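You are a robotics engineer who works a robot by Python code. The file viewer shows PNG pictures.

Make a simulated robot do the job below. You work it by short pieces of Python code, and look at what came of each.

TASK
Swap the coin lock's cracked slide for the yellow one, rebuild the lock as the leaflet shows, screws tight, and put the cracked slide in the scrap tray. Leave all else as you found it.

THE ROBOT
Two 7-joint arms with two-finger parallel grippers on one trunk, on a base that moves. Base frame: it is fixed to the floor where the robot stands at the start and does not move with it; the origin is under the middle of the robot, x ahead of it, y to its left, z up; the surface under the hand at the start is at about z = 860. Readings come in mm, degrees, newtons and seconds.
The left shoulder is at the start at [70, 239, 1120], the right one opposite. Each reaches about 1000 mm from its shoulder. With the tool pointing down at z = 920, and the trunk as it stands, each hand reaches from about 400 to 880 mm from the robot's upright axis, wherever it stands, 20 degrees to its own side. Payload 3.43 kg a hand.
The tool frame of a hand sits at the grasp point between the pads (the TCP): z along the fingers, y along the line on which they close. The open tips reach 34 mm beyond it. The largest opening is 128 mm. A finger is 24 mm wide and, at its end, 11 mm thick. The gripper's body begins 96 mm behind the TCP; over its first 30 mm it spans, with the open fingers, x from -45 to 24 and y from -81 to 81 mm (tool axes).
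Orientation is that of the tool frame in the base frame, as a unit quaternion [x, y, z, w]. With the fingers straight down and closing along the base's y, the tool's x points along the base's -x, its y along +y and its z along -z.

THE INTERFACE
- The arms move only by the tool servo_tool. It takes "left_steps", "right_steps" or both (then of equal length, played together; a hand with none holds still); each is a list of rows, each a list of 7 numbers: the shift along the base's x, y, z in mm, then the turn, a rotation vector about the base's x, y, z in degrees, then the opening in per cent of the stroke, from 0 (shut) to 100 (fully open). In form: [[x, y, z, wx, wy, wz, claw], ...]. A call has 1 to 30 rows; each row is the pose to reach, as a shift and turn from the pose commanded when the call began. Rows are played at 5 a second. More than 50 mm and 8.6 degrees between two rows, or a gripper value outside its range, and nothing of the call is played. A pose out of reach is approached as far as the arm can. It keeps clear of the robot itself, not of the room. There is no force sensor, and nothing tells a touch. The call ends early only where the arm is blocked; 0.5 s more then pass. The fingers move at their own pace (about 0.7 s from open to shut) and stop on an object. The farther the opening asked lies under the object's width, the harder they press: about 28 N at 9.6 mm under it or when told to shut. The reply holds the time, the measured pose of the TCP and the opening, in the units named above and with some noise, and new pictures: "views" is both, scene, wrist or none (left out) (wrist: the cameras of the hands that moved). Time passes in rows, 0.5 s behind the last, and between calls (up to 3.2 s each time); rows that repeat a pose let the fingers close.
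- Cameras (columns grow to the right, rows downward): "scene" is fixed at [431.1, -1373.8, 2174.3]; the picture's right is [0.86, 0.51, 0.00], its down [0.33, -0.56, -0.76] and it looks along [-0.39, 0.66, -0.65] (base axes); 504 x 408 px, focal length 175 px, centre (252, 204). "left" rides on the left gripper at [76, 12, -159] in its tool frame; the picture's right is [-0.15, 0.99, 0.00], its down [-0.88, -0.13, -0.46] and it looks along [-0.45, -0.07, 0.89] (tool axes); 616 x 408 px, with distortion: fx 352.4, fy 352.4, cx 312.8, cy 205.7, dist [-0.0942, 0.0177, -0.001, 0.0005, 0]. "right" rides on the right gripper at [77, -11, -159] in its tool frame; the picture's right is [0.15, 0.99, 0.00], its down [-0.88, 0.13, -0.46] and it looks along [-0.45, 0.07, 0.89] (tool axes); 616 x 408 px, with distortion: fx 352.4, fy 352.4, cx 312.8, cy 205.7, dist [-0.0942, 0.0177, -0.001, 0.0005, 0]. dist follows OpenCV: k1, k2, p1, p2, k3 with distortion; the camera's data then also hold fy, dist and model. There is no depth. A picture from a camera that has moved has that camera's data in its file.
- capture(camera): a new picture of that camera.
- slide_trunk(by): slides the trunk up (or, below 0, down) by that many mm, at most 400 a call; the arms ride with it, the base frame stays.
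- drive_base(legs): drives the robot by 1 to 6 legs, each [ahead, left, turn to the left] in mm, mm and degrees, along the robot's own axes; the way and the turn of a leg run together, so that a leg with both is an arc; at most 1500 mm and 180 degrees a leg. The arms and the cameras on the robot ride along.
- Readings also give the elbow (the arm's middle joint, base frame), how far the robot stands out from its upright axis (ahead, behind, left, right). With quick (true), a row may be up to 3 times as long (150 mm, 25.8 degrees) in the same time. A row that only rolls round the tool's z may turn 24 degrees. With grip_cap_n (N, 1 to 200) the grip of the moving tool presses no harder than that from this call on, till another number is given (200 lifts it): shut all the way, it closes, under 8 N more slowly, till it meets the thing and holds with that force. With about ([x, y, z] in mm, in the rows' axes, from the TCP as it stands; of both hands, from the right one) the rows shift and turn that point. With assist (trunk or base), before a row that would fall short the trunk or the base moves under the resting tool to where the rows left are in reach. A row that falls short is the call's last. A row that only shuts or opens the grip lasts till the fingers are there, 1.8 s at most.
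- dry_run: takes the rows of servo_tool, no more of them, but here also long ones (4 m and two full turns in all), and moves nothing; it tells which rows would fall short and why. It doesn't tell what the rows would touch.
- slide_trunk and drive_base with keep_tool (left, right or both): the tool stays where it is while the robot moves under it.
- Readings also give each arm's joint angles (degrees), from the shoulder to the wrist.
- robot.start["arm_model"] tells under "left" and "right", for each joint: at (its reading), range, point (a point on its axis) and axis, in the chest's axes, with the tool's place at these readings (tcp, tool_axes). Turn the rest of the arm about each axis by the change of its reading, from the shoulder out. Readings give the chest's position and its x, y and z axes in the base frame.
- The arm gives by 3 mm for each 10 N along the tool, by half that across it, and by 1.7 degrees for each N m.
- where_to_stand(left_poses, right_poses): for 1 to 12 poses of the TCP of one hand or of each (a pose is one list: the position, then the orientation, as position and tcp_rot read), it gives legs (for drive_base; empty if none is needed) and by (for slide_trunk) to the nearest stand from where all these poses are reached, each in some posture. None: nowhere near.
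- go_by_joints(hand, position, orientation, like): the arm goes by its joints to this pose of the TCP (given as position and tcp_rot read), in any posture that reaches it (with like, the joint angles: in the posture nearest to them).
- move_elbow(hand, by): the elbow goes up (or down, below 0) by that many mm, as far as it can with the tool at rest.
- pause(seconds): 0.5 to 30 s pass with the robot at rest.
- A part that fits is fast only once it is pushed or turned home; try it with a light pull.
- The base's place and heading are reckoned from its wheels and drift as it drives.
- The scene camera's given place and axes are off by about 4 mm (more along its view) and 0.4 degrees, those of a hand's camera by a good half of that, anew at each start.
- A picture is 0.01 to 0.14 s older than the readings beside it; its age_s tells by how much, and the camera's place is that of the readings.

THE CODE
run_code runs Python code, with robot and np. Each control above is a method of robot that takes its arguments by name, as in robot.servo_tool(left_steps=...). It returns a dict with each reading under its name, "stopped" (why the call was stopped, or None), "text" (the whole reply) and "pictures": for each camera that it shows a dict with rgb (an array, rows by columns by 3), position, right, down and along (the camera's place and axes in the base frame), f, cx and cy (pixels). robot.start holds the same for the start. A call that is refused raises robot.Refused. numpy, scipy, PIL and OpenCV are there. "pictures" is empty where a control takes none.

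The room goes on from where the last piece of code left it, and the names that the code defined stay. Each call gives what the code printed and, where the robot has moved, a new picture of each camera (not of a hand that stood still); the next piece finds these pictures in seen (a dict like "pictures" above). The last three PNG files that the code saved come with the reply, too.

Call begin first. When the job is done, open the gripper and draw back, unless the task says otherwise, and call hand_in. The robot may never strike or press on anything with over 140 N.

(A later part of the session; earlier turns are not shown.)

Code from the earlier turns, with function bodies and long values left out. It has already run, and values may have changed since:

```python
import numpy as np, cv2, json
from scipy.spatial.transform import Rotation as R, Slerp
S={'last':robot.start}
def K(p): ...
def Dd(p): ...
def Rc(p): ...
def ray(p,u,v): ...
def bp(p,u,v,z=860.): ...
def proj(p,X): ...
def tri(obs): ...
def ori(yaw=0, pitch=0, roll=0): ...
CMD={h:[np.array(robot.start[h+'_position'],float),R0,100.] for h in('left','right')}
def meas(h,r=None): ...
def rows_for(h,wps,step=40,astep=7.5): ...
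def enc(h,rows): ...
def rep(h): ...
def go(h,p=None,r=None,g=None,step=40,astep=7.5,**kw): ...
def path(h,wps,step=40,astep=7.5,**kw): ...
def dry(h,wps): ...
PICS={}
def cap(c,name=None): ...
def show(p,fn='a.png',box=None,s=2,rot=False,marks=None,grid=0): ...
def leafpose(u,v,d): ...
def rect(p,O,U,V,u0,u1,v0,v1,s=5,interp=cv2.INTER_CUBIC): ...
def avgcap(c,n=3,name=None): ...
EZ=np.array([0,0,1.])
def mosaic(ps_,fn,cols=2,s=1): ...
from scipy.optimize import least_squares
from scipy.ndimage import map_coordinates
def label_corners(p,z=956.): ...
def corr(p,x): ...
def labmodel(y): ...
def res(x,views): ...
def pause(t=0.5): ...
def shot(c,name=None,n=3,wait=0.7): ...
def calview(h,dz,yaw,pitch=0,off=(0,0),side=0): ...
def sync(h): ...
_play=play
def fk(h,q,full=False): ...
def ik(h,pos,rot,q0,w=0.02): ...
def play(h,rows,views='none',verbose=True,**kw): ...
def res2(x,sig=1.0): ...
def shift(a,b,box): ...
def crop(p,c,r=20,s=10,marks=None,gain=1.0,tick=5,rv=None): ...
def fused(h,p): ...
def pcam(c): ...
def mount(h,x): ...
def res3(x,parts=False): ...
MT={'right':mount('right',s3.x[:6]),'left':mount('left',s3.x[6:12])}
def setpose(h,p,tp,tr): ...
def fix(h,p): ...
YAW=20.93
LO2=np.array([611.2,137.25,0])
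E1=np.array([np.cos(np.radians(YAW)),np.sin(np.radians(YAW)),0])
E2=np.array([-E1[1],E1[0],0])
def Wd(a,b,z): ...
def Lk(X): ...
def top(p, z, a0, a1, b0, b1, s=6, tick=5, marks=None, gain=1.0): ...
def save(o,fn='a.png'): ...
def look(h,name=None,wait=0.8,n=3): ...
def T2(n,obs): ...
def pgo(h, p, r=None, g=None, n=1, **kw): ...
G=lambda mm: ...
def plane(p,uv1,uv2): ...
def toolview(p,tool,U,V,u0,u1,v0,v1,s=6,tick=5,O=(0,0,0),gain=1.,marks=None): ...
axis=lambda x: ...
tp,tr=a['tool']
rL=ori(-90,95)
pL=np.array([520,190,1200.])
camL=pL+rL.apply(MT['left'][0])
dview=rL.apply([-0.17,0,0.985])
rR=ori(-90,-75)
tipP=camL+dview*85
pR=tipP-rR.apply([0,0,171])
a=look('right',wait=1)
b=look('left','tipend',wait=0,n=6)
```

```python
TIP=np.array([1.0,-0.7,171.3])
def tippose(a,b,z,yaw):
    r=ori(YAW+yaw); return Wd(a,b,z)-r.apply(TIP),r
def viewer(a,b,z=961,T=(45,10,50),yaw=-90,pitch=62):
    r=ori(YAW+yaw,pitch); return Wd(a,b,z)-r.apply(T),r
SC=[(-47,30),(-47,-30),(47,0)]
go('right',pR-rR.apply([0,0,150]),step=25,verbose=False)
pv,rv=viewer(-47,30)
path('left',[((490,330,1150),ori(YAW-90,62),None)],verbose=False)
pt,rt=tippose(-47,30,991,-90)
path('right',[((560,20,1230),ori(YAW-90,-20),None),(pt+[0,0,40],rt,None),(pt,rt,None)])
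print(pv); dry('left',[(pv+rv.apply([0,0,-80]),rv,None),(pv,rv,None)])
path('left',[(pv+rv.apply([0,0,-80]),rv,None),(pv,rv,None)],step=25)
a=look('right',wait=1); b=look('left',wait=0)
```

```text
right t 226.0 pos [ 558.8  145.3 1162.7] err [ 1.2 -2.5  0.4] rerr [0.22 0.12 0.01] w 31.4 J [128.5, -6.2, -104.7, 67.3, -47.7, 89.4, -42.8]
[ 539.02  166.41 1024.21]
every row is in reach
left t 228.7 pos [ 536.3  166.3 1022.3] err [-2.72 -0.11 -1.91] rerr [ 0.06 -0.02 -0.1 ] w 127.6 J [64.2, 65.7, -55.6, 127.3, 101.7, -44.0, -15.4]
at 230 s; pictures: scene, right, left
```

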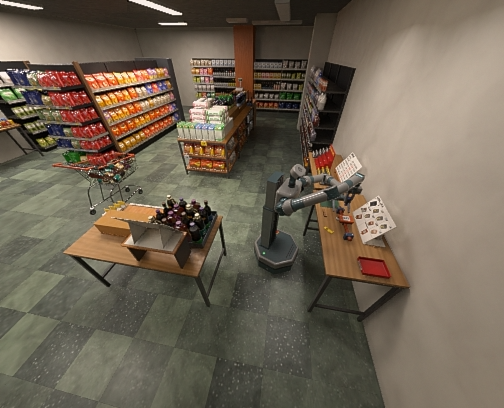

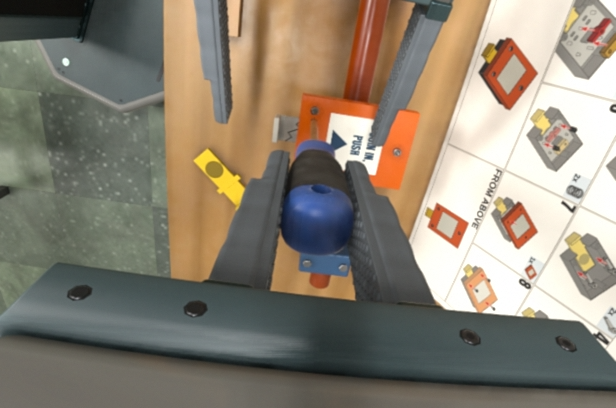

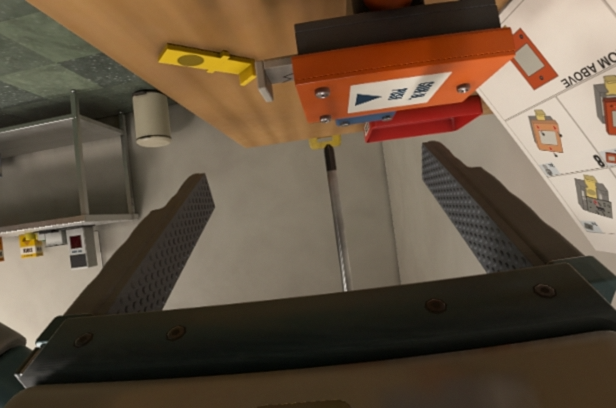

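```python
print(S['last']['left_elbow'],S['last']['right_elbow'])
def side(p,b,a0,a1,z0,z1,s=14,tick=2,gain=1.3,marks=None):
    return toolview(p,(Wd(0,b,0),R.from_matrix(np.c_[E1,E2,EZ])),(1,0,0),(0,0,1),a0,a1,z0,z1,s,tick,gain=gain,marks=marks)
def shaftline(p,b,a,z0,z1):
    s=8; im=rect(p,Wd(0,b,0),E1,EZ,a-8,a+8,z0,z1,s).astype(float)
    out=[]
    for i in range(0,im.shape[0]-15,16):
        row=cv2.GaussianBlur(im[i:i+16].mean(0)[None],(0,0),1.0)[0]; g=np.linalg.norm(np.gradient(row,axis=0),axis=1)
        L=row[:12].mean(0); Rr=row[-12:].mean(0)
        dl=np.linalg.norm(row-L,axis=1); dr=np.linalg.norm(row-Rr,axis=1)
        il=np.argmax(dl>18); ir=len(row)-1-np.argmax(dr[::-1]>18)
        il=il-3+np.argmax(g[max(il-3,0):il+9]); ir=ir-8+np.argmax(g[max(ir-8,0):ir+4])
        out.append((z1-(i+8)/s,a-8+(il+ir)/2/s,(ir-il)/s))
    return np.array(out)
RO=[]
pt,rt=tippose(-47,30,991,-90); P_=CMD['right'][0].copy()
for yw in(0,-90,-180,-270):
    go('right',P_,ori(YAW+yw),astep=22,verbose=False); a=look('right',wait=1); b=look('left',wait=0); RO.append((yw,a,b))
    sl=shaftline(b,30,-47,1000,1065); c=np.polyfit(sl[:,0]-991,sl[:,1],1); print(yw,Lk(a['tool'][0]),np.degrees((a['tool'][1]*ori(YAW+yw).inv()).as_rotvec()),Lk(b['tool'][0]),'slope deg',np.degrees(c[0]),'a',c[1],np.median(sl[:,2]),np.std(sl[:,1]-np.polyval(c,sl[:,0]-991)),S['last']['right_joint angles'])
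mosaic([side(RO[0][2],30,-57,-37,952,1012,14)]+[side(dict(RO[0][2],rgb=b['rgb']),30,-57,-37,952,1012,14) for yw,a,b in RO[1:]],'a.png',4)
```

```text
[260.9, 618.8, 1053.1] [407.4, -160.8, 1381.0]
0 [ -46.38   27.97 1161.31] [-0.22  0.3  -0.26] [ -59.2    53.72 1022.57] slope deg 0.8499591558541201 a -49.20117760263929 4.9375 0.3460954721662671 [120.2, -5.5, -90.7, 66.7, -60.8, 98.4, -126.5]
-90 [ -46.3    28.49 1161.28] [0.13 0.03 0.35] [ -59.58   53.86 1022.47] slope deg 0.15128616635087977 a -47.37457042705278 5.375 0.2972844322865752 [128.1, -6.4, -104.3, 67.2, -48.3, 89.5, -42.8]
-180 [ -45.62   28.9  1162.09] [-0.18 -0.1   0.15] [ -59.58   53.86 1022.47] slope deg -0.2723807333432237 a -45.91752199413488 5.25 0.3344567052303594 [137.8, -10.6, -121.5, 66.8, -30.7, 81.7, 37.3]
-270 [ -46.02   28.   1162.09] [-0.19  0.13  0.15] [ -59.58   53.86 1022.47] slope deg 0.17589888321921604 a -46.929721865835766 5.25 0.32636180926751285 [137.7, -10.5, -121.4, 66.7, -30.7, 81.9, 127.3]
at 240 s; pictures: scene, right, a.png
```

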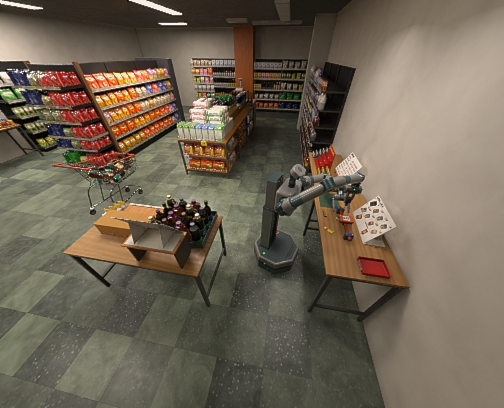

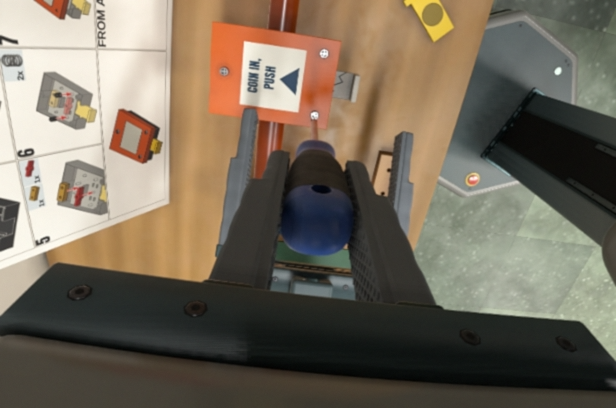

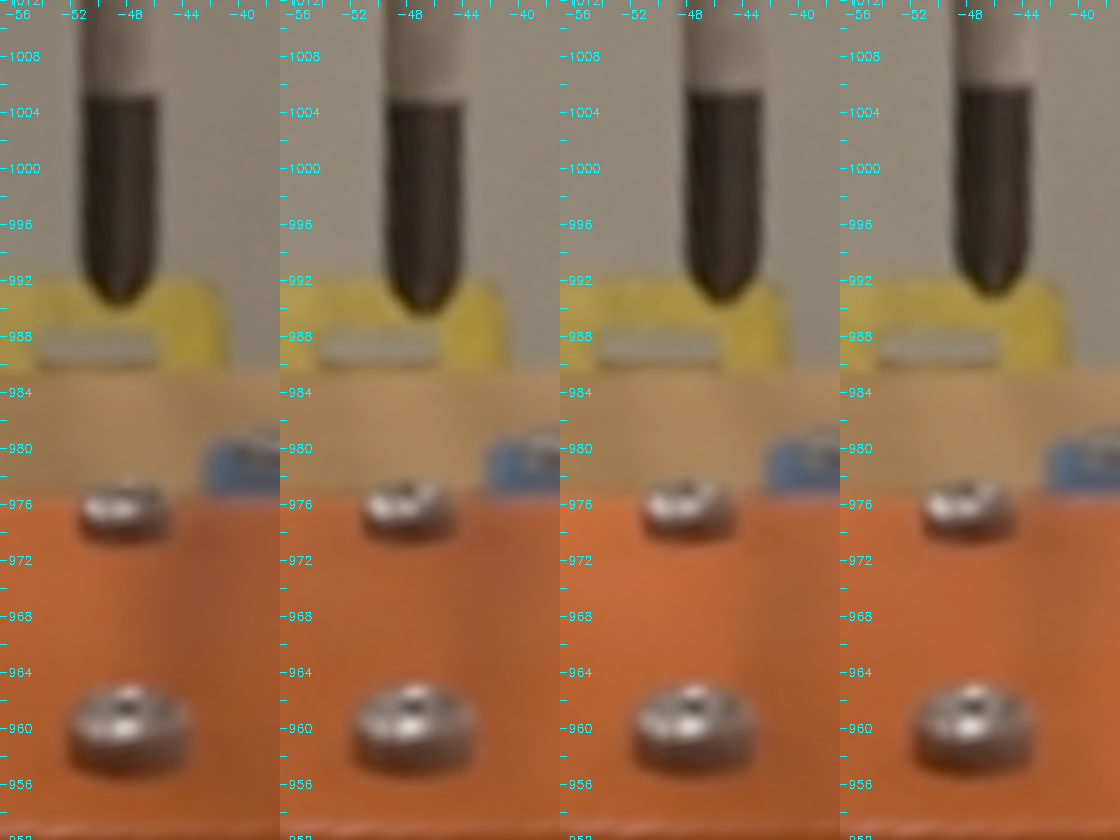

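```python
TIP=np.array([1.35,-0.35,171.3])
def W3(P): P=np.atleast_2d(np.array(P,float)); return LO2+P[:,:1]*E1+P[:,1:2]*E2+P[:,2:3]*EZ
def poly(pts,z,kind):
    return [((*pts[i],z),(*pts[(i+1)%len(pts)],z),kind) for i in range(len(pts))]
def isor(c): return (c[...,0]>c[...,1]*1.45)&(c[...,0]>c[...,2]*1.8)&(c[...,0]>70)
def iswh(c): return (c[...,2]>c[...,0]*.7)&(c[...,0]>115)&(c[...,2]<c[...,0]*1.05)
def isbl(c): return (c[...,2]>c[...,0]*1.05)
KIND={'lab':lambda i,o: iswh(i)&isor(o),'tri':lambda i,o: isbl(i)&iswh(o),'lid':lambda i,o: isor(i)&~isor(o)}
LIDM=poly([(30.1,30.1),(-30.1,30.1),(-30.1,-30.1),(30.1,-30.1)],958.06,'lab')
def edgepts(p,segs,rng=4.,n=None,sp=2.5):
    im=cv2.GaussianBlur(p['rgb'].astype(np.float32),(0,0),0.5); out=[]
    for A,B,kind in segs:
        A=np.array(A,float);B=np.array(B,float); L=np.linalg.norm(B-A); m=max(3,int(L/sp))
        t=np.linspace(0,1,m+2)[1:-1]; P=A+(B-A)*t[:,None]; d=(B-A)/L
        inw=np.cross([0,0,1],d) if abs(d[2])<.9 else np.array([1.,0,0])
        uv=proj(p,W3(P)); tg=proj(p,W3(P+d*.5))-uv; tg/=np.linalg.norm(tg,axis=1)[:,None]; nn=np.c_[tg[:,1],-tg[:,0]]
        sg=np.sign(np.sum((proj(p,W3(P+inw*.5))-uv)*nn,1)); nn*=-sg[:,None]   # outward
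        ts=np.arange(-rng-2.5,rng+2.51,.25)
        for X,q,nv in zip(P,uv,nn):
            if not(8<q[0]<608 and 8<q[1]<400): continue
            pr_=np.stack([map_coordinates(im[...,c],[q[1]+ts*nv[1],q[0]+ts*nv[0]],order=1,mode='nearest') for c in range(3)],1)
            g=np.linalg.norm(np.gradient(pr_,axis=0),axis=1); idx=np.arange(10,len(ts)-10)
            ok=KIND[kind](pr_[idx-9],pr_[idx+9])
            if not ok.any(): continue
            k=idx[np.argmax(g[idx]*ok)]
            if g[k]<1.5 or g[k]<g[k-1] or g[k]<g[k+1]: continue
            lo,hi=pr_[k-9],pr_[k+9]; fr=(pr_[k-8:k+9]-lo)@(hi-lo)/((hi-lo)@(hi-lo))
            tt=ts[k+8]+.125-.25*fr.sum()
            out.append((X,q+nv*tt,nv))
    return out
def locate(p,segs=None,it=(5,2),verbose=False,sp_=.8,sr=.12):
    segs=segs or LIDM; h=p['h']; tp,tr=p['tool']; q=p; x=np.zeros(6)
    for rng in it:
        E=edgepts(q,segs,rng)
        if len(E)<8: print('few edges',len(E)); return dict(p,n=0)
        X=W3([e[0] for e in E]); U=np.array([e[1] for e in E]); N=np.array([e[2] for e in E])
        mt,mr=MT[h]
        def f(x):
            T=(R.from_rotvec(np.radians(x[3:]))*tr).inv().apply(X-tp-x[:3]); e=np.sum((pcam(mr.inv().apply(T-mt))-U)*N,1)
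            e=np.sign(e)*np.sqrt(np.log1p((e/.4)**2))*.4
            return np.r_[e/.4,x[:3]/sp_,x[3:]/sr]
        so_=least_squares(f,x); x=so_.x; q=setpose(h,p,tp+x[:3],R.from_rotvec(np.radians(x[3:]))*tr)
    q['n']=len(E); q['E']=E
    if verbose: print('loc',len(E),'rms',round(float(so_.fun[:-6].std()*.4),2),x)
    return q
def tipat(p): tp,tr=p['tool']; return Lk(tp+tr.apply(TIP))
for yw,a,b in RO:
    a2=locate(a,verbose=True); b2=locate(b,verbose=True); sl=shaftline(b2,30,-47,993,1004); print(yw,tipat(a),tipat(a2),'left says a',np.median(sl[:,1]))
```

```text
loc 51 rms 0.07 [ 0.29  0.42 -0.18  0.04 -0.    0.  ]
loc 94 rms 0.07 [ 0.68  0.69  0.35  0.06 -0.01  0.08]
0 [-48.81  27.34 990.02] [-48.34  27.73 989.83] left says a -47.625
loc 46 rms 0.07 [ 0.74  0.12 -0.53  0.01 -0.03 -0.03]
loc 94 rms 0.08 [ 0.69  0.69  0.36  0.06 -0.01  0.08]
-90 [-46.59  30.22 989.98] [-45.77  30.08 989.46] left says a -46.1875
loc 90 rms 0.09 [ 0.44 -0.36 -0.57 -0.02 -0.02  0.  ]
loc 94 rms 0.08 [ 0.67  0.75  0.34  0.07 -0.    0.08]
-180 [-44.19  28.65 990.79] [-43.87  28.08 990.22] left says a -44.8125
loc 96 rms 0.06 [ 0.42 -0.17 -0.03 -0.01 -0.03 -0.  ]
loc 94 rms 0.07 [ 0.71  0.67  0.33  0.06 -0.02  0.08]
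-270 [-46.24  26.27 990.8 ] [-45.85  25.9  990.77] left says a -45.5625
at 240 s; pictures: none, as the robot has not moved
```

```python
TIP=np.array([0.53,-0.7,170.9])
def rel(h,d=(0,0,0),rv=None,**kw):
    d=np.array(d,float); r=CMD[h][1] if rv is None else R.from_rotvec(np.radians(rv))*CMD[h][1]
    kw.setdefault('verbose',False)
    return go(h,CMD[h][0]+d[0]*E1+d[1]*E2+d[2]*EZ,r,**kw)
def align(a,b,z,yaw,tol=.25,n=4,segs=None,verbose=True):
    pt,rt=tippose(a,b,z,yaw)
    for i in range(n+1):
        p=locate(look('right',n=2,wait=0.8),segs); tp,tr=p['tool']; e=np.array([a,b,z])-tipat(p); re=np.degrees((rt*tr.inv()).as_rotvec())
        if verbose: print(' align',i,e,re,p['n'])
        if (np.linalg.norm(e[:2])<tol and abs(e[2])<.7) or i==n: break
        # shift so that the tip (not the TCP) lands
        rv=re if np.linalg.norm(re)>.5 else np.zeros(3)
        dr=R.from_rotvec(np.radians(rv)); tipmove=(dr*tr).apply(TIP)-tr.apply(TIP)
        go('right',CMD['right'][0]+e[0]*E1+e[1]*E2+e[2]*EZ-tipmove,dr*CMD['right'][1],verbose=False)
    return p
rel('right',(0,3,-26),step=15)
a=align(-47,30,964,-270)
b=locate(look('left',wait=0)); VW=b
save(side(b,30,-62,-32,952,982,24))
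```

```text
align 0 [-1.15  0.45 -1.1 ] [ 0.2  -0.11 -0.14] 96
 align 1 [-0.55 -0.2  -0.21] [ 0.24 -0.12 -0.15] 96
 align 2 [0.56 0.57 0.26] [ 0.16 -0.08 -0.13] 96
 align 3 [ 0.17 -0.3  -0.52] [ 0.16 -0.1  -0.12] 96
 align 4 [-0.16 -0.09  0.12] [ 0.12 -0.17 -0.14] 96
at 247 s; pictures: scene, right, a.png
```

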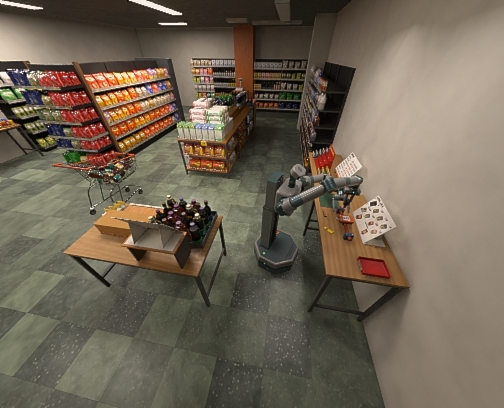

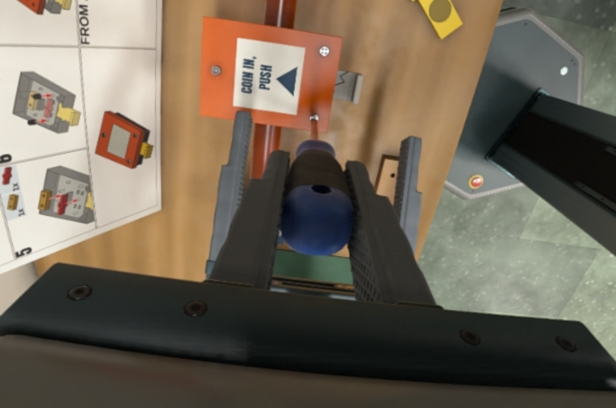

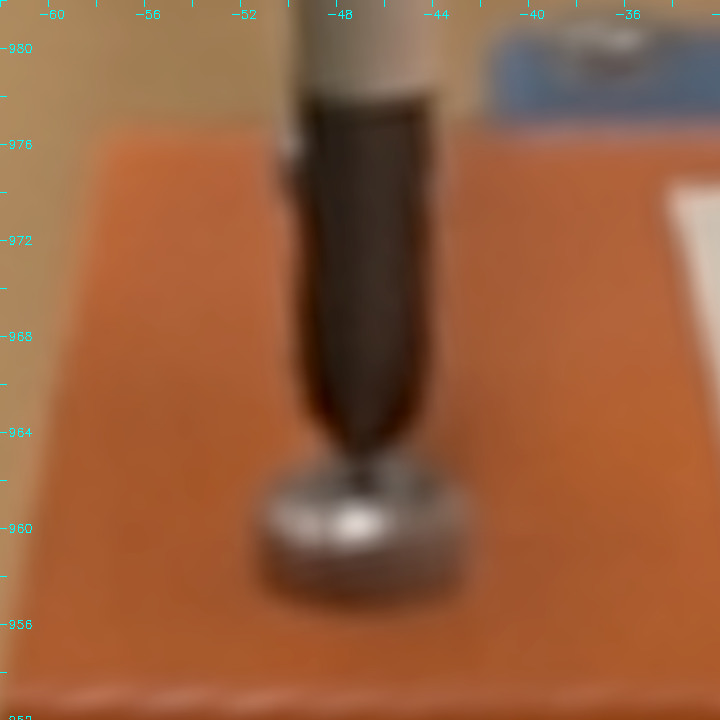

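```python
def bandz(p,a,b,z0=965,z1=1000):
    s=10; im=rect(p,Wd(0,b,0),E1,EZ,a-1.2,a+1.2,z0,z1,s).astype(float).mean(1).sum(1)
    g=-np.gradient(cv2.GaussianBlur(im[:,None],(0,0),3)[:,0]); 
    k=[i for i in range(8,len(g)-30) if im[i+12:i+30].max()<230]; k=k[int(np.argmax(g[k]))]
    return z1-k/s
def vlook(n=3,wait=0.6):
    return locate(look('left',wait=wait,n=n))
ims=[]
for i in range(4):
    rel('right',(0,0,-2)); b=vlook(); a=locate(look('right',wait=0,n=1)); print(i,'tip z',bandz(b,-47,30)-15.2,tipat(a),a['tool'][0][2]-CMD['right'][0][2]); ims.append(side(b,30,-55,-39,952,982,20))
mosaic(ims,'a.png',4)
```

```text
0 tip z 960.1999999999999 [-47.18  30.45 961.64] -0.1910968167592273
1 tip z 958.5 [-47.    29.92 959.52] -0.30590887143739565
2 tip z 958.5 [-46.99  29.93 959.65] 1.8254408223731389
3 tip z 958.5 [-46.98  29.92 959.74] 3.9135839996376944
at 252 s; pictures: scene, right, a.png
```

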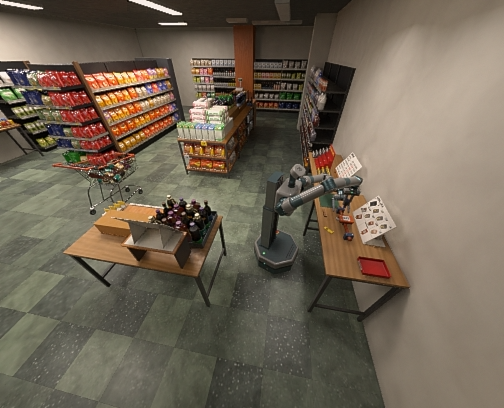

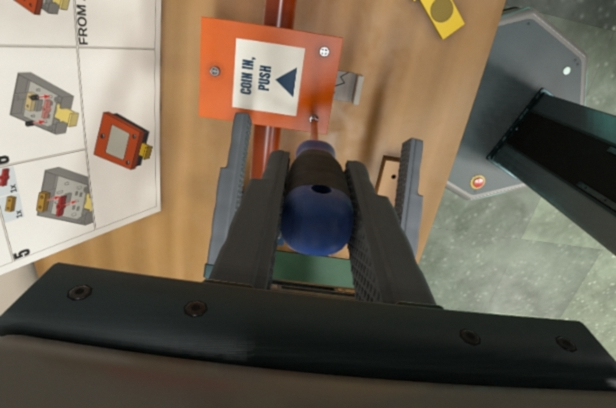

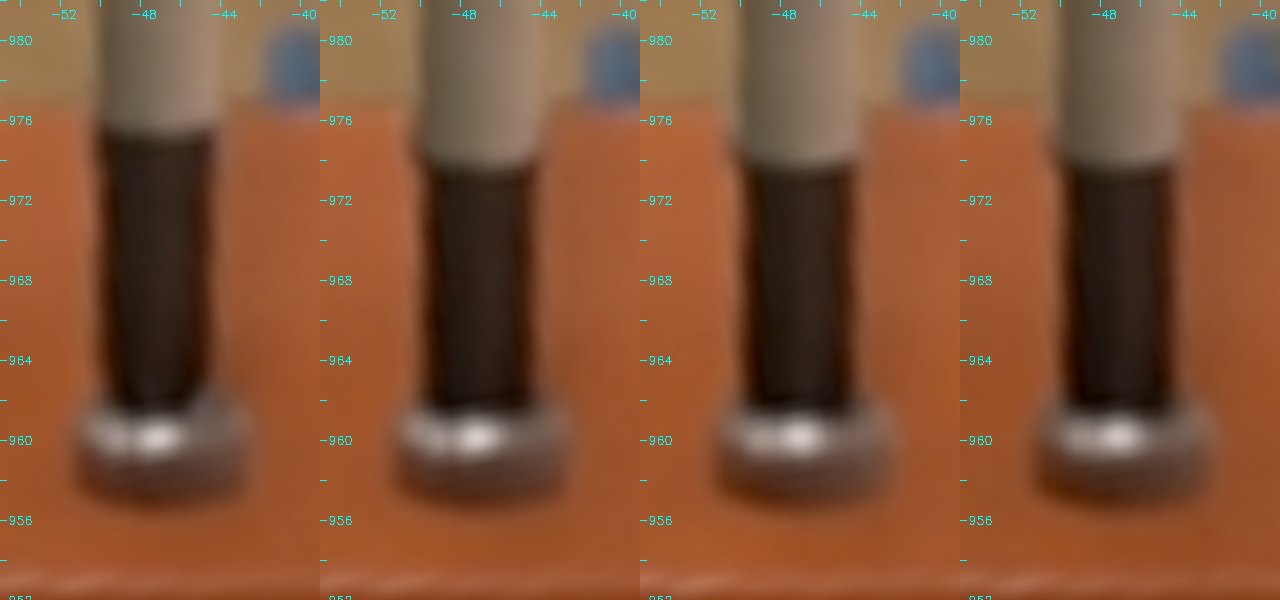

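```python
TIPR=np.array([1.1,-0.45,170.9])
def turn(deg,dz=0,step=8.0):
    p0,r0,g=CMD['right']; c=p0+r0.apply(TIPR); n=int(np.ceil(abs(deg)/step)); rows=[]
    ax=-r0.apply([0,0,1])
    for i in range(1,n+1):
        r=R.from_rotvec(ax*np.radians(deg*i/n))*r0; rows.append((c-r.apply(TIPR)+EZ*dz*i/n,r,g))
    return play('right',rows,verbose=False)
def yawof(r): 
    x=r.apply([-1,0,0]); return (np.degrees(np.arctan2(x[1],x[0]))-YAW+180)%360-180
def status(a_,b_):
    b=vlook(); a=look('right',wait=0,n=2)
    print('tipz %.1f'%(bandz(b,a_,b_)-15.2),'yaw %.1f cmd %.1f'%(yawof(a['tool'][1]),yawof(CMD['right'][1])),'press %.1f'%(a['tool'][0][2]-CMD['right'][0][2]),'w',meas('right')[2],'J',S['last']['right_joint angles'])
    return a,b
ims=[];ims2=[]
for d in(15,30,45):
    turn(d); a,b=status(-47,30); ims.append(side(b,30,-55,-39,952,982,20)); ims2.append(crop(a,(316,170),40,4,rv=75))
mosaic(ims+ims2,'a.png',3)
```

```text
tipz 958.6 yaw 105.0 cmd 105.0 press 3.1 w 31.4 J [134.9, -9.3, -118.9, 71.2, -35.6, 78.5, 116.5]
tipz 958.7 yaw 134.8 cmd 135.0 press 3.9 w 31.4 J [131.2, -7.5, -112.7, 71.2, -42.3, 81.7, 90.8]
tipz 958.8 yaw 179.7 cmd -180.0 press 4.2 w 31.4 J [125.9, -5.5, -104.1, 71.4, -51.1, 86.7, 50.7]
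at 258 s; pictures: scene, right, a.png
```

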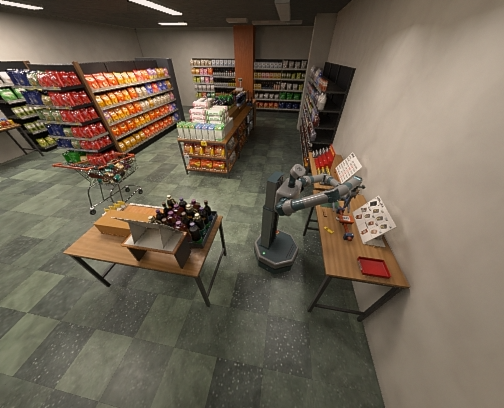

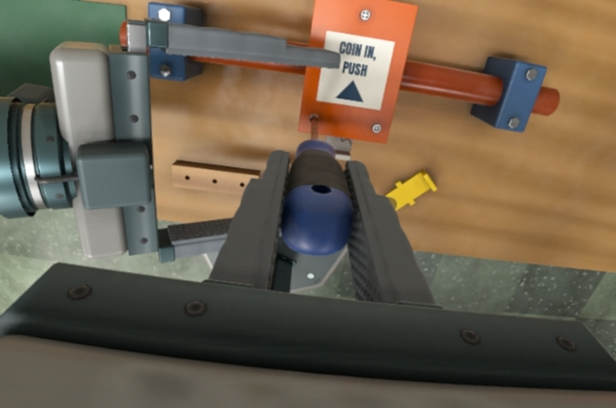

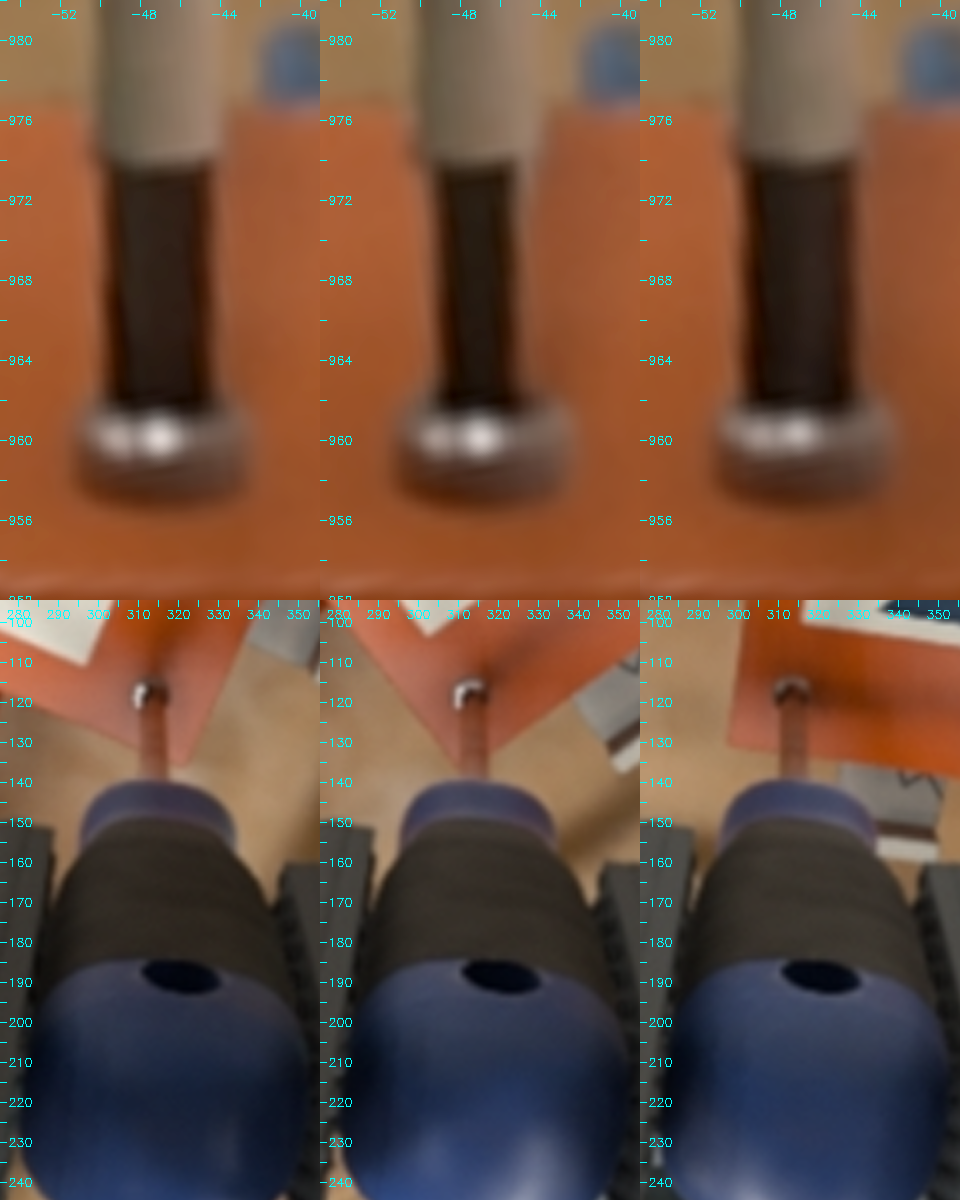

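```python
ENG=(CMD['right'][0].copy(),CMD['right'][1])
ims=[]
for d in(90,90):
    turn(d,0.3); a,b=status(-47,30); ims.append(side(b,30,-55,-39,952,982,20))
rel('right',(0,0,10),step=5); b=vlook(); ims.append(side(b,30,-55,-39,952,982,20))
ims.append(side(VW,30,-55,-39,952,982,20))
mosaic(ims,'a.png',4)
```

```text
!! off by [ 0.13 -2.    4.87]
tipz 959.0 yaw -90.0 cmd -90.0 press 4.8 w 31.4 J [117.1, -4.6, -90.4, 70.8, -63.8, 96.1, -34.2]
tipz 959.2 yaw -0.1 cmd 0.0 press 4.0 w 31.4 J [113.6, -4.9, -84.5, 70.3, -68.7, 100.4, -122.4]
at 267 s; pictures: scene, right, a.png
```

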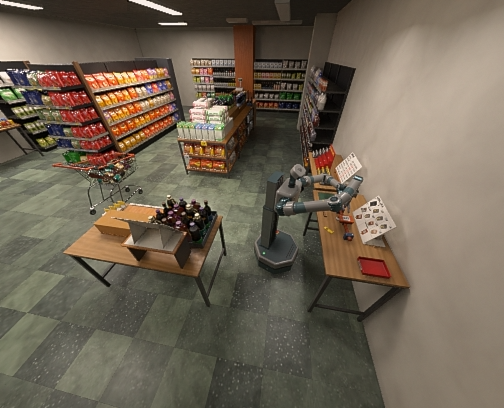

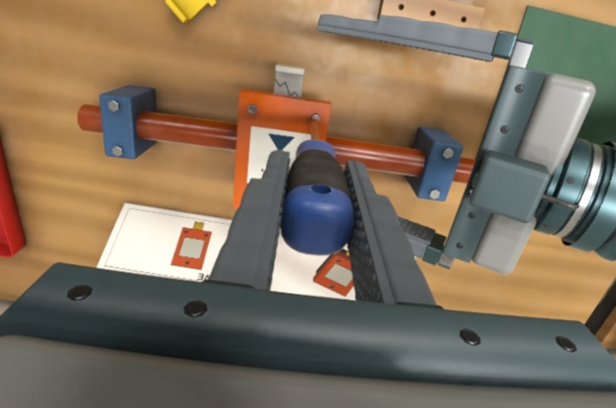

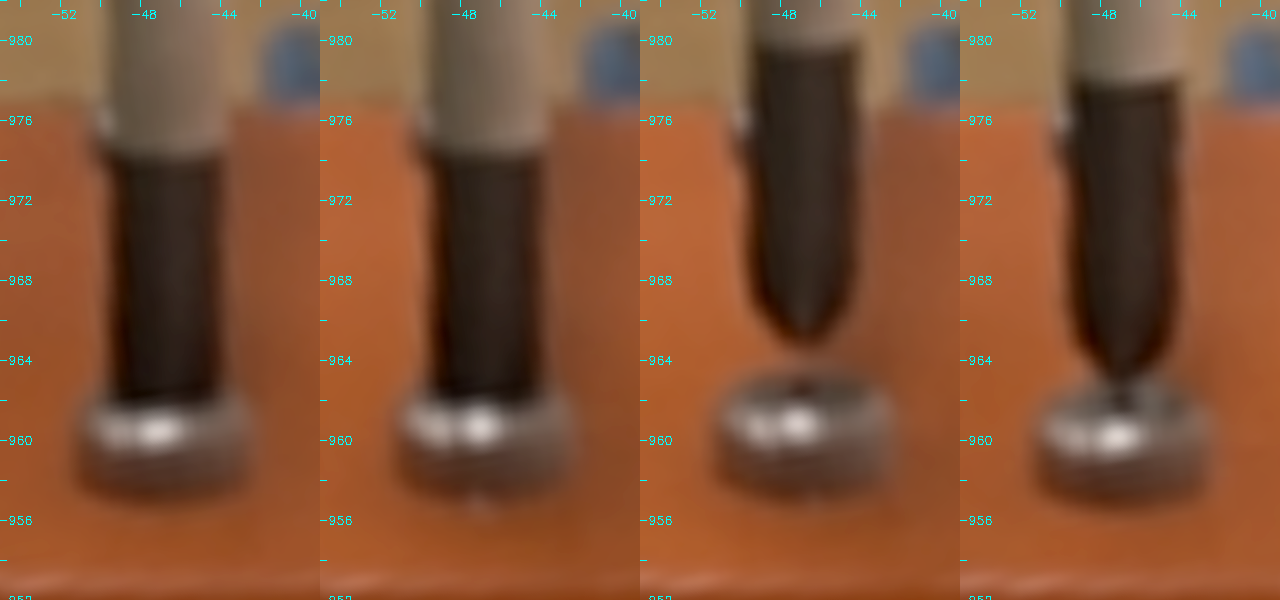

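```python
_play2=play
def play(h,rows,views='none',verbose=True,**kw):
    r=_play(h,rows,views,verbose,**kw)
    ex=[l for l in r['text'].split('\n') if not l.startswith(('time_s','left_','right_','trunk travel','robot x','stands out','chest ','left joints allow','right joints allow'))]
    if ex: print('   TEXT:',ex)
    p,q,w=meas(h)
    if np.linalg.norm(p-CMD[h][0])>9: print('   !! off by',p-CMD[h][0])
    return r
YC=[0.]   # unwrapped commanded yaw of the right hand
def rollto(y):
    d=y-YC[0]
    if abs(d)>1e-6:
        p0,r0,g=CMD['right']; n=int(np.ceil(abs(d)/22)); rows=[(p0,r0*R.from_euler('z',-d*i/n,degrees=True),g) for i in range(1,n+1)]
        play('right',rows,verbose=False)
    YC[0]=y
def tz(a,b,p=None):
    p=p or vlook(n=2); return bandz(p,a,b,965,1005)-15.2,p
def stroke(a,b,zs,y0=-270,deg=270,press=2.5,ims=None,pitch=0.7,lift=5.5):
    rollto(y0)
    p=align(a,b,zs+1.1+5,y0,tol=.35,n=3,verbose=False); e=np.array([a,b])-tipat(p)[:2]
    rel('right',(0,0,zs+1.1-tipat(p)[2]-1.0),step=3)
    z0,v=tz(a,b)
    if z0>zs+0.7:
        print('not seated',z0,zs,e); return None
    rel('right',(0,0,-(press-1)))
    z0,v=tz(a,b)
    turn(deg,deg/360*pitch); YC[0]+=deg
    z1,v=tz(a,b); r=look('right',wait=0,n=1); lag=(yawof(CMD['right'][1])-yawof(r['tool'][1])+180)%360-180
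    if ims is not None: ims.append(side(v,b,a-7,a+7,953,986,14))
    rel('right',(0,0,press+lift),step=4); z2,v=tz(a,b)
    if ims is not None: ims.append(side(v,b,a-7,a+7,953,986,14))
    print('seat %.2f -> %.2f  (rise %.2f) lifted %.1f  xyerr %s lag %.1f w %.1f'%(z0,z1,z1-z0,z2,e,lag,meas('right')[2]))
    S['v']=v
    return z1
zs=959.15; ims=[]; TURNS={0:270,1:0,2:0}
for i in range(3):
    z=stroke(-47,30,zs,ims=ims)
    if z is None: break
    TURNS[0]+=270
    if z-zs<.25: break
    zs=z
mosaic(ims,'a.png',6)
```

```text
seat 959.20 -> 959.80  (rise 0.60) lifted 965.4  xyerr [-0.3  -0.16] lag 0.1 w 31.4
seat 959.80 -> 960.40  (rise 0.60) lifted 966.3  xyerr [0.26 0.31] lag 0.1 w 31.4
seat 960.30 -> 960.90  (rise 0.60) lifted 966.5  xyerr [-0.27 -0.22] lag 0.0 w 31.4
at 329 s; pictures: scene, a.png
```

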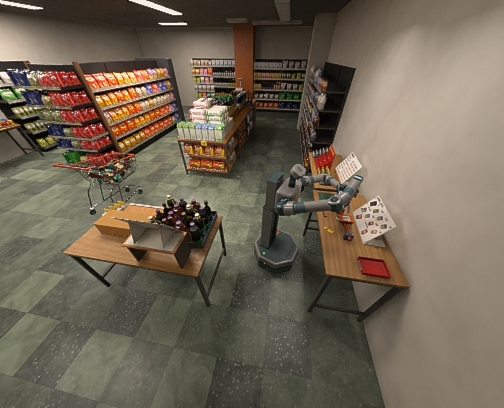

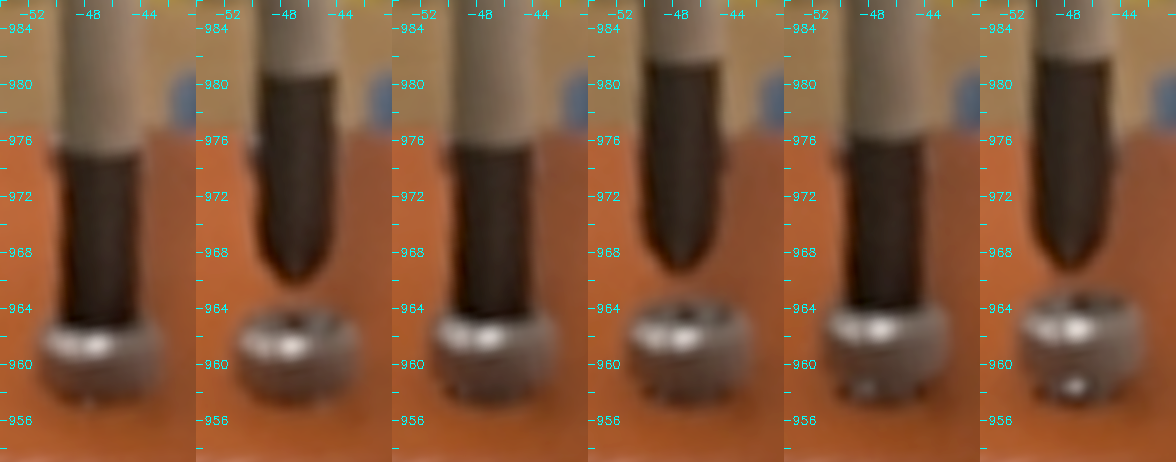

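```python
ims=[]
for i in range(3):
    z=stroke(-47,30,zs,ims=ims,pitch=.8)
    if z is None: break
    TURNS[0]+=270
    if z-zs<.4: zs=z;break
    zs=z
mosaic(ims,'a.png',6); print(TURNS)
```

```text
seat 960.90 -> 961.50  (rise 0.60) lifted 967.1  xyerr [ 0.33 -0.73] lag 0.1 w 31.4
seat 961.60 -> 961.90  (rise 0.30) lifted 968.2  xyerr [-0.15  0.38] lag 0.1 w 31.4
{0: 1620, 1: 0, 2: 0}
at 372 s; pictures: scene, a.png
```

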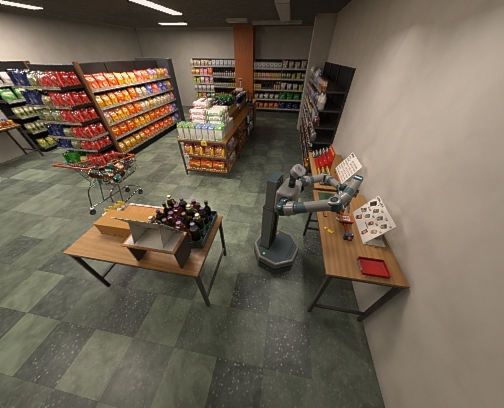

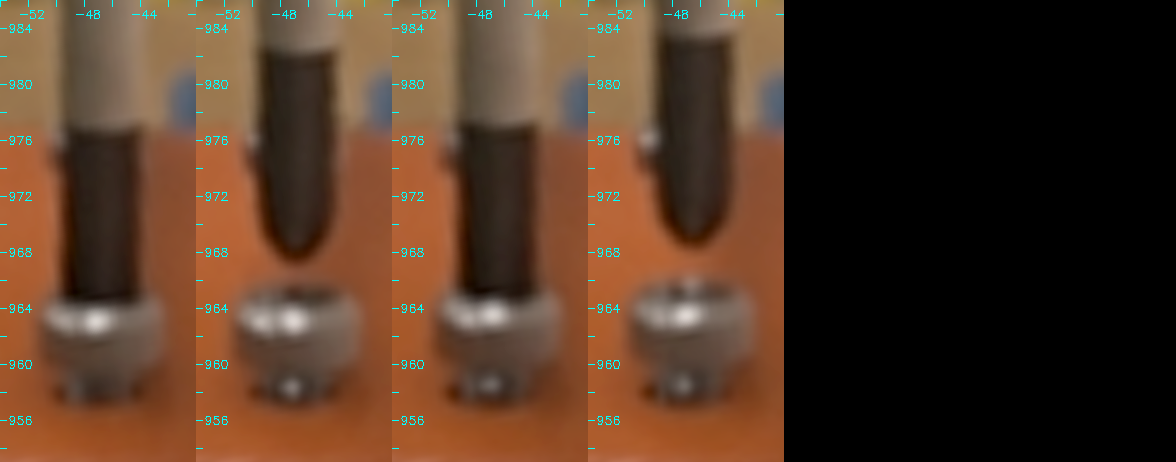

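```python
ims=[]
z=stroke(-47,30,zs,ims=ims,pitch=.4,press=2)
mosaic(ims,'a.png',2,1.5)
```

```text
not seated 962.9 961.9 [0.12 0.32]
Traceback (most recent call last):
  File "code52", line 4, in <module>
    mosaic(ims,'a.png',2,1.5)
    ~~~~~~^^^^^^^^^^^^^^^^^^^
  File "code10", line 19, in mosaic
    o=np.vstack([np.hstack(ims[i:i+cols]) for i in range(0,len(ims),cols)])
ValueError: need at least one array to concatenate
at 379 s; pictures: scene, right
```

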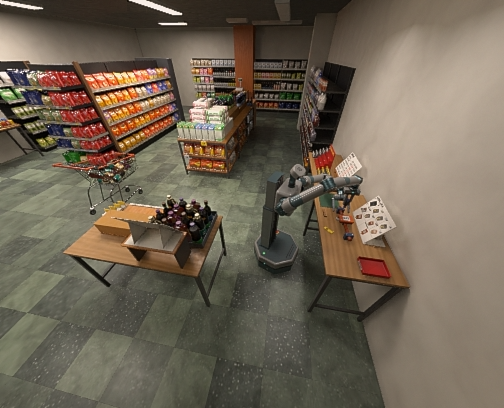

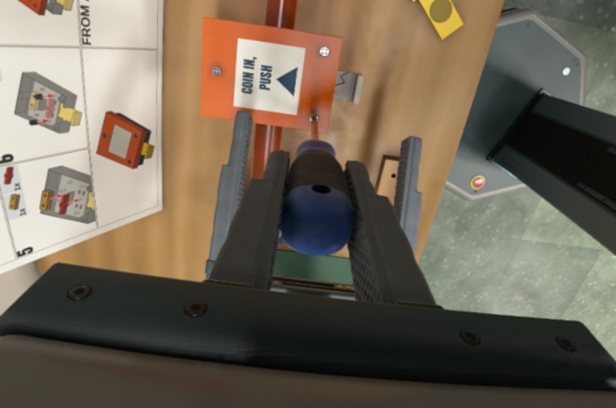

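```python
ims=[]; z,v=tz(-47,30); print(z); ims.append(side(v,30,-54,-40,953,986,14))
for d in(20,25,25,20,90,90):
    turn(d); YC[0]+=d; z,v=tz(-47,30); print(YC[0],z); ims.append(side(v,30,-54,-40,953,986,14))
mosaic(ims,'a.png',7)
```

```text
962.8
-250 962.8
-225 962.9
-200 961.6999999999999
-180 962.0
-90 962.0999999999999
0 962.0
at 394 s; pictures: scene, right, a.png
```

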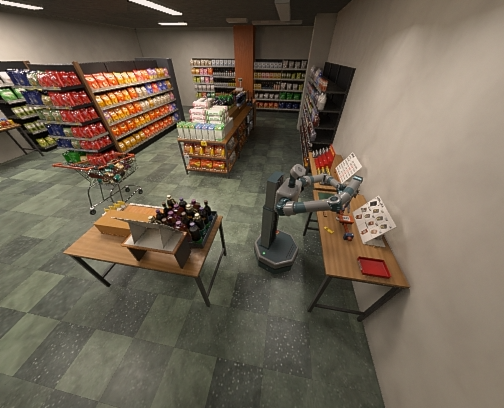

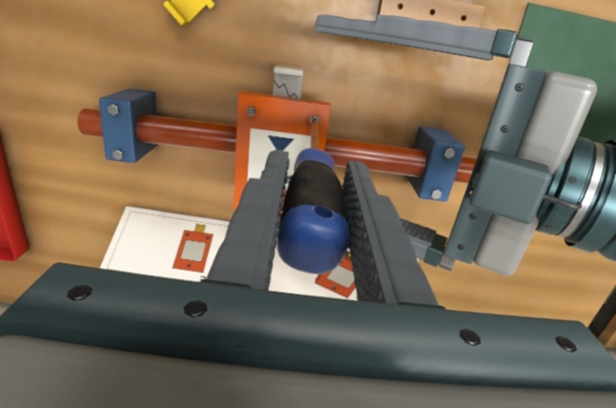

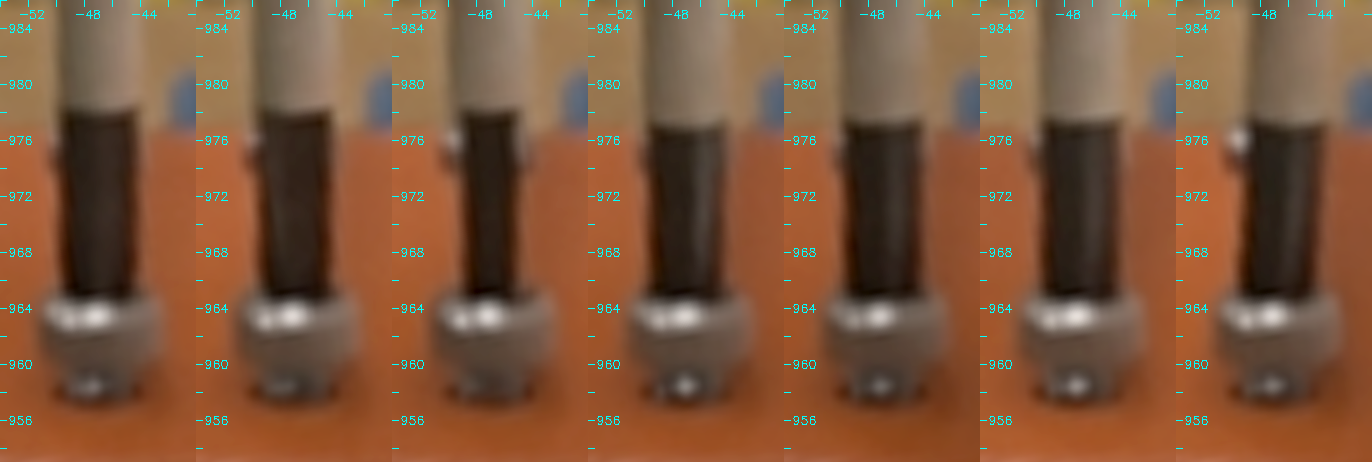

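```python
a=look('right',wait=0.5); print(meas('right')[2],yawof(a['tool'][1]),Lk(a['tool'][0]),Lk(CMD['right'][0]))
v=vlook()
print(shaftline(v,30,-45,985,1065)[::5])
mosaic([crop(PICS['h5'],(316,190),60,5,rv=90),crop(a,(316,190),60,5,rv=90)],'a.png')
save(v['rgb'][::-1,::-1],'b.png')
```

```text
32.8 -0.8434711616157813 [ -47.34   30.14 1133.95] [ -46.4    32.33 1133.65]
[[1064.    -43.81    7.88]
 [1054.    -42.5     5.25]
 [1044.    -43.      5.25]
 [1034.    -42.94    6.38]
 [1024.    -43.88    5.75]
 [1014.    -44.38    5.75]
 [1004.    -45.56    4.38]
 [ 994.    -45.25    6.25]]
at 395 s; pictures: scene, a.png, b.png
```

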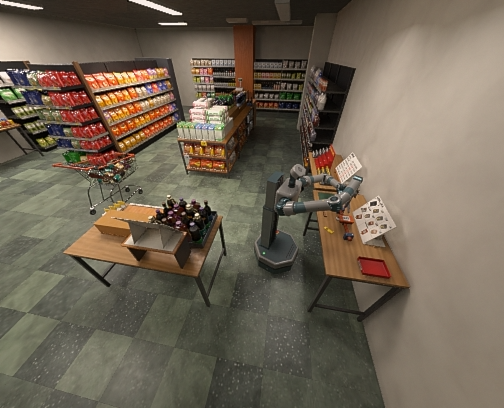

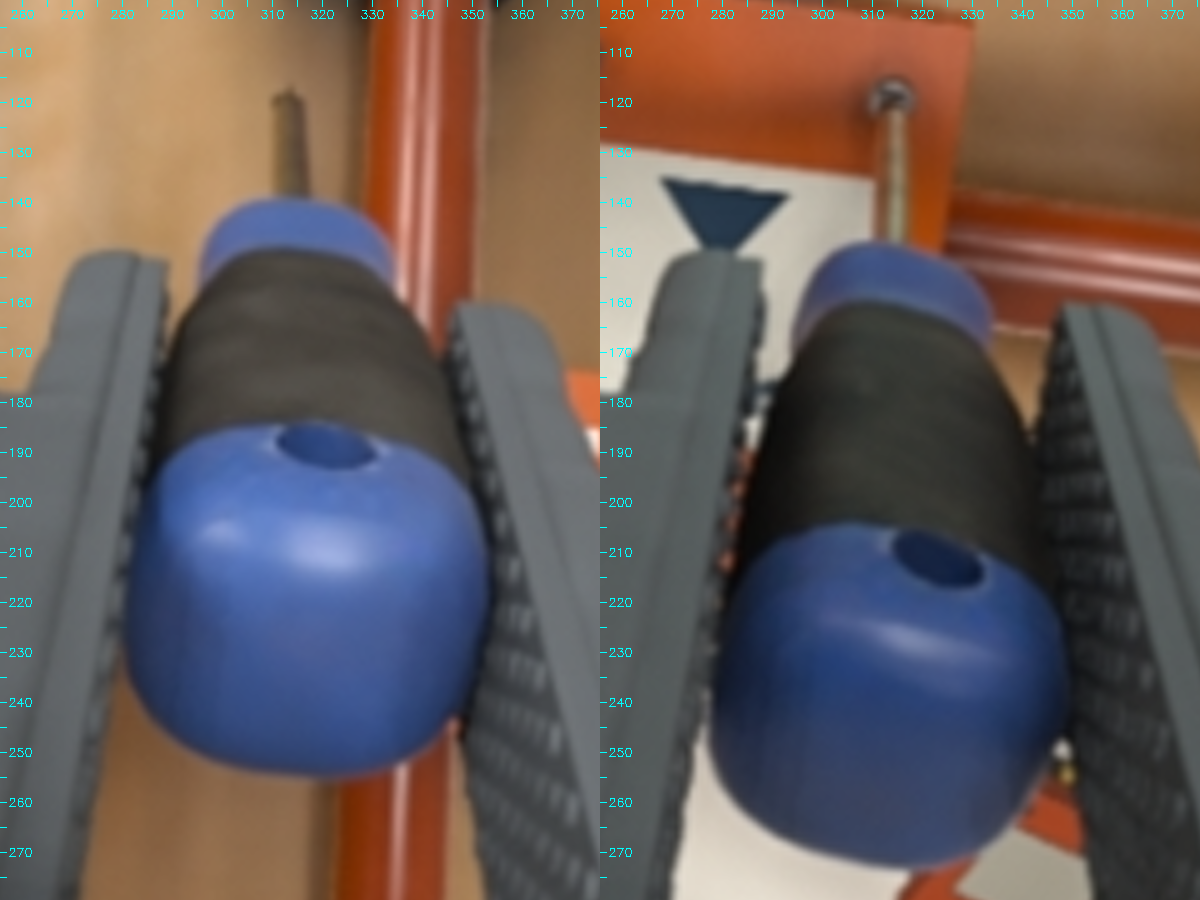

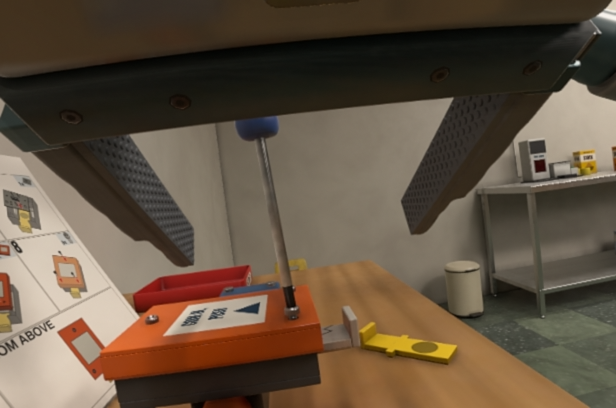

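```python
print('cmd yaw',yawof(CMD['right'][1]))
ims=[]
for d in(-3,-4):
    turn(d,step=3); YC[0]+=d; v=vlook(); a=look('right',wait=0); print(yawof(CMD['right'][1])-yawof(a['tool'][1]),meas('right')[2]); ims+=[crop(a,(316,190),50,3,rv=90)]; i2=side(v,30,-57,-37,953,989,15); ims.append(i2)
rel('right',(0,0,14),step=3); v=vlook(); a=look('right',wait=0); print(yawof(CMD['right'][1])-yawof(a['tool'][1]),meas('right')[2]); ims+=[crop(a,(316,190),50,3,rv=90),side(v,30,-57,-37,953,989,15)]
mosaic(ims,'a.png',6,0.85)
```

```text
cmd yaw 1.7053025658242404e-13
-1.3878324637582011 32.8
-1.0778590116287603 32.8
-0.37172981923501425 32.8
at 400 s; pictures: scene, right, a.png
```

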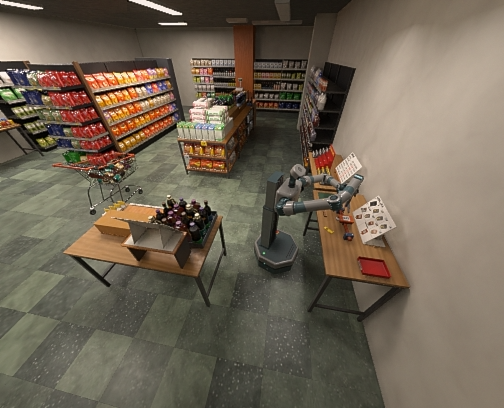

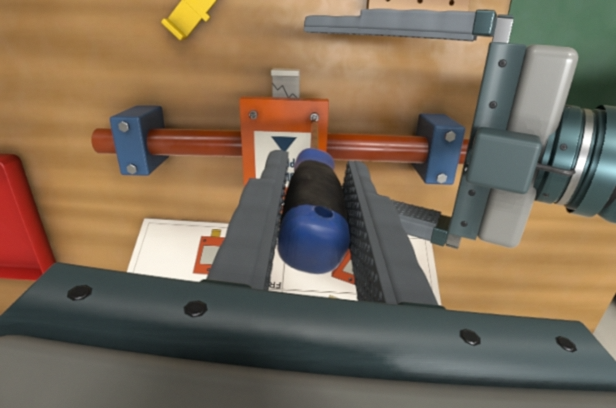

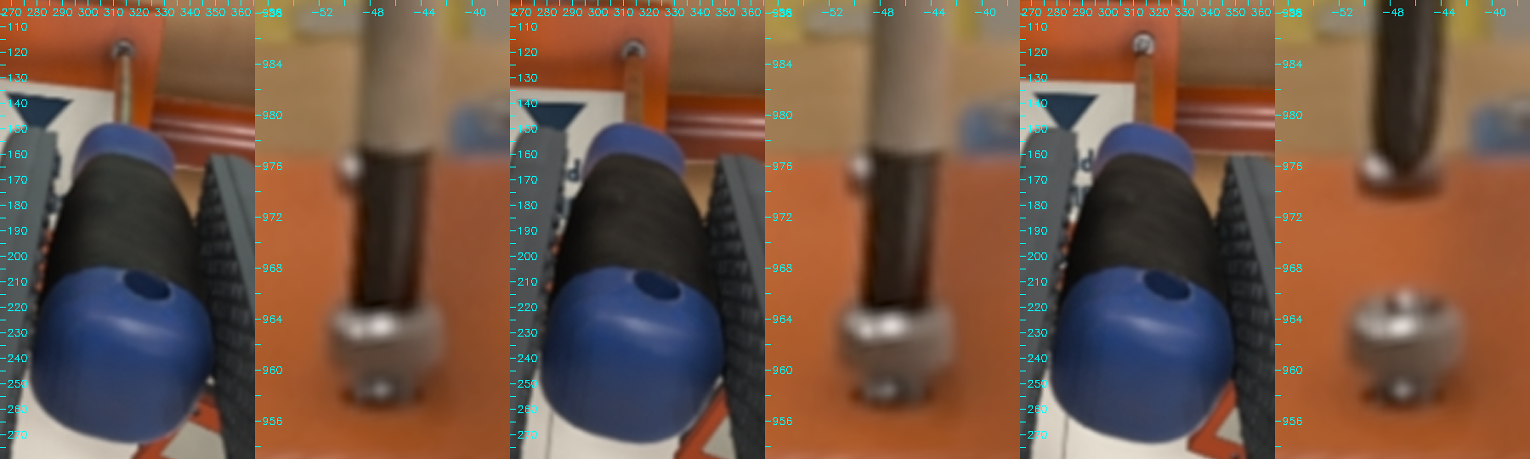

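```python
def shaft3d(views):
    # views: (right tool pose, left picture, a, b, z0, z1) -> line in the right tool frame
    rows=[]
    for (tp,tr),v,a_,b_,z0,z1 in views:
        sl=shaftline(v,b_,a_,z0,z1); sl=sl[np.abs(sl[:,2]-np.median(sl[:,2]))<1.0]
        for z,aa,w in sl:
            o=tr.inv().apply(v['position']-tp); d=tr.inv().apply(Wd(aa,b_,z)-v['position']); d/=np.linalg.norm(d); rows.append((o,d))
    def f(x):
        P=np.array([x[0],x[1],171.]); D=np.array([x[2],x[3],1.]); out=[]
        for o,d in rows:
            n=np.cross(d,D); out.append((o-P)@n/np.linalg.norm(n))
        return np.array(out)
    s=least_squares(f,np.zeros(4),loss='soft_l1',f_scale=.3); return s.x,np.std(s.fun)
rel('right',(0,0,14),step=10)
vs=[]
for y in(0,-90,-180,-270):
    rollto(y); v=vlook(wait=1); a=locate(look('right',wait=0)); t=tipat(a); vs.append((a['tool'],v,t[0],t[1],t[2]+8,t[2]+70)); print(y,t,bandz(v,t[0],t[1],985,1020)-15.2,a['n'])
x,e=shaft3d(vs); print(x[:2],np.degrees(x[2:]),e); AXD=x
rollto(-90); a=look('right')
o=toolview(a,a['tool'],(0,1,0),(1,0,0),-25,25,-32,18,16,O=(0,0,-23)); save(o)
```

```text
0 [-47.02  29.51 989.09] 988.8 61
-90 [-47.71  30.66 988.83] 989.4 54
-180 [-46.68  31.74 989.72] 990.0999999999999 90
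-270 [-45.43  29.62 989.16] 988.8 92
[-0.29 -0.1 ] [ 2.8  -0.35] 0.2549174420032691
at 414 s; pictures: scene, right, a.png
```

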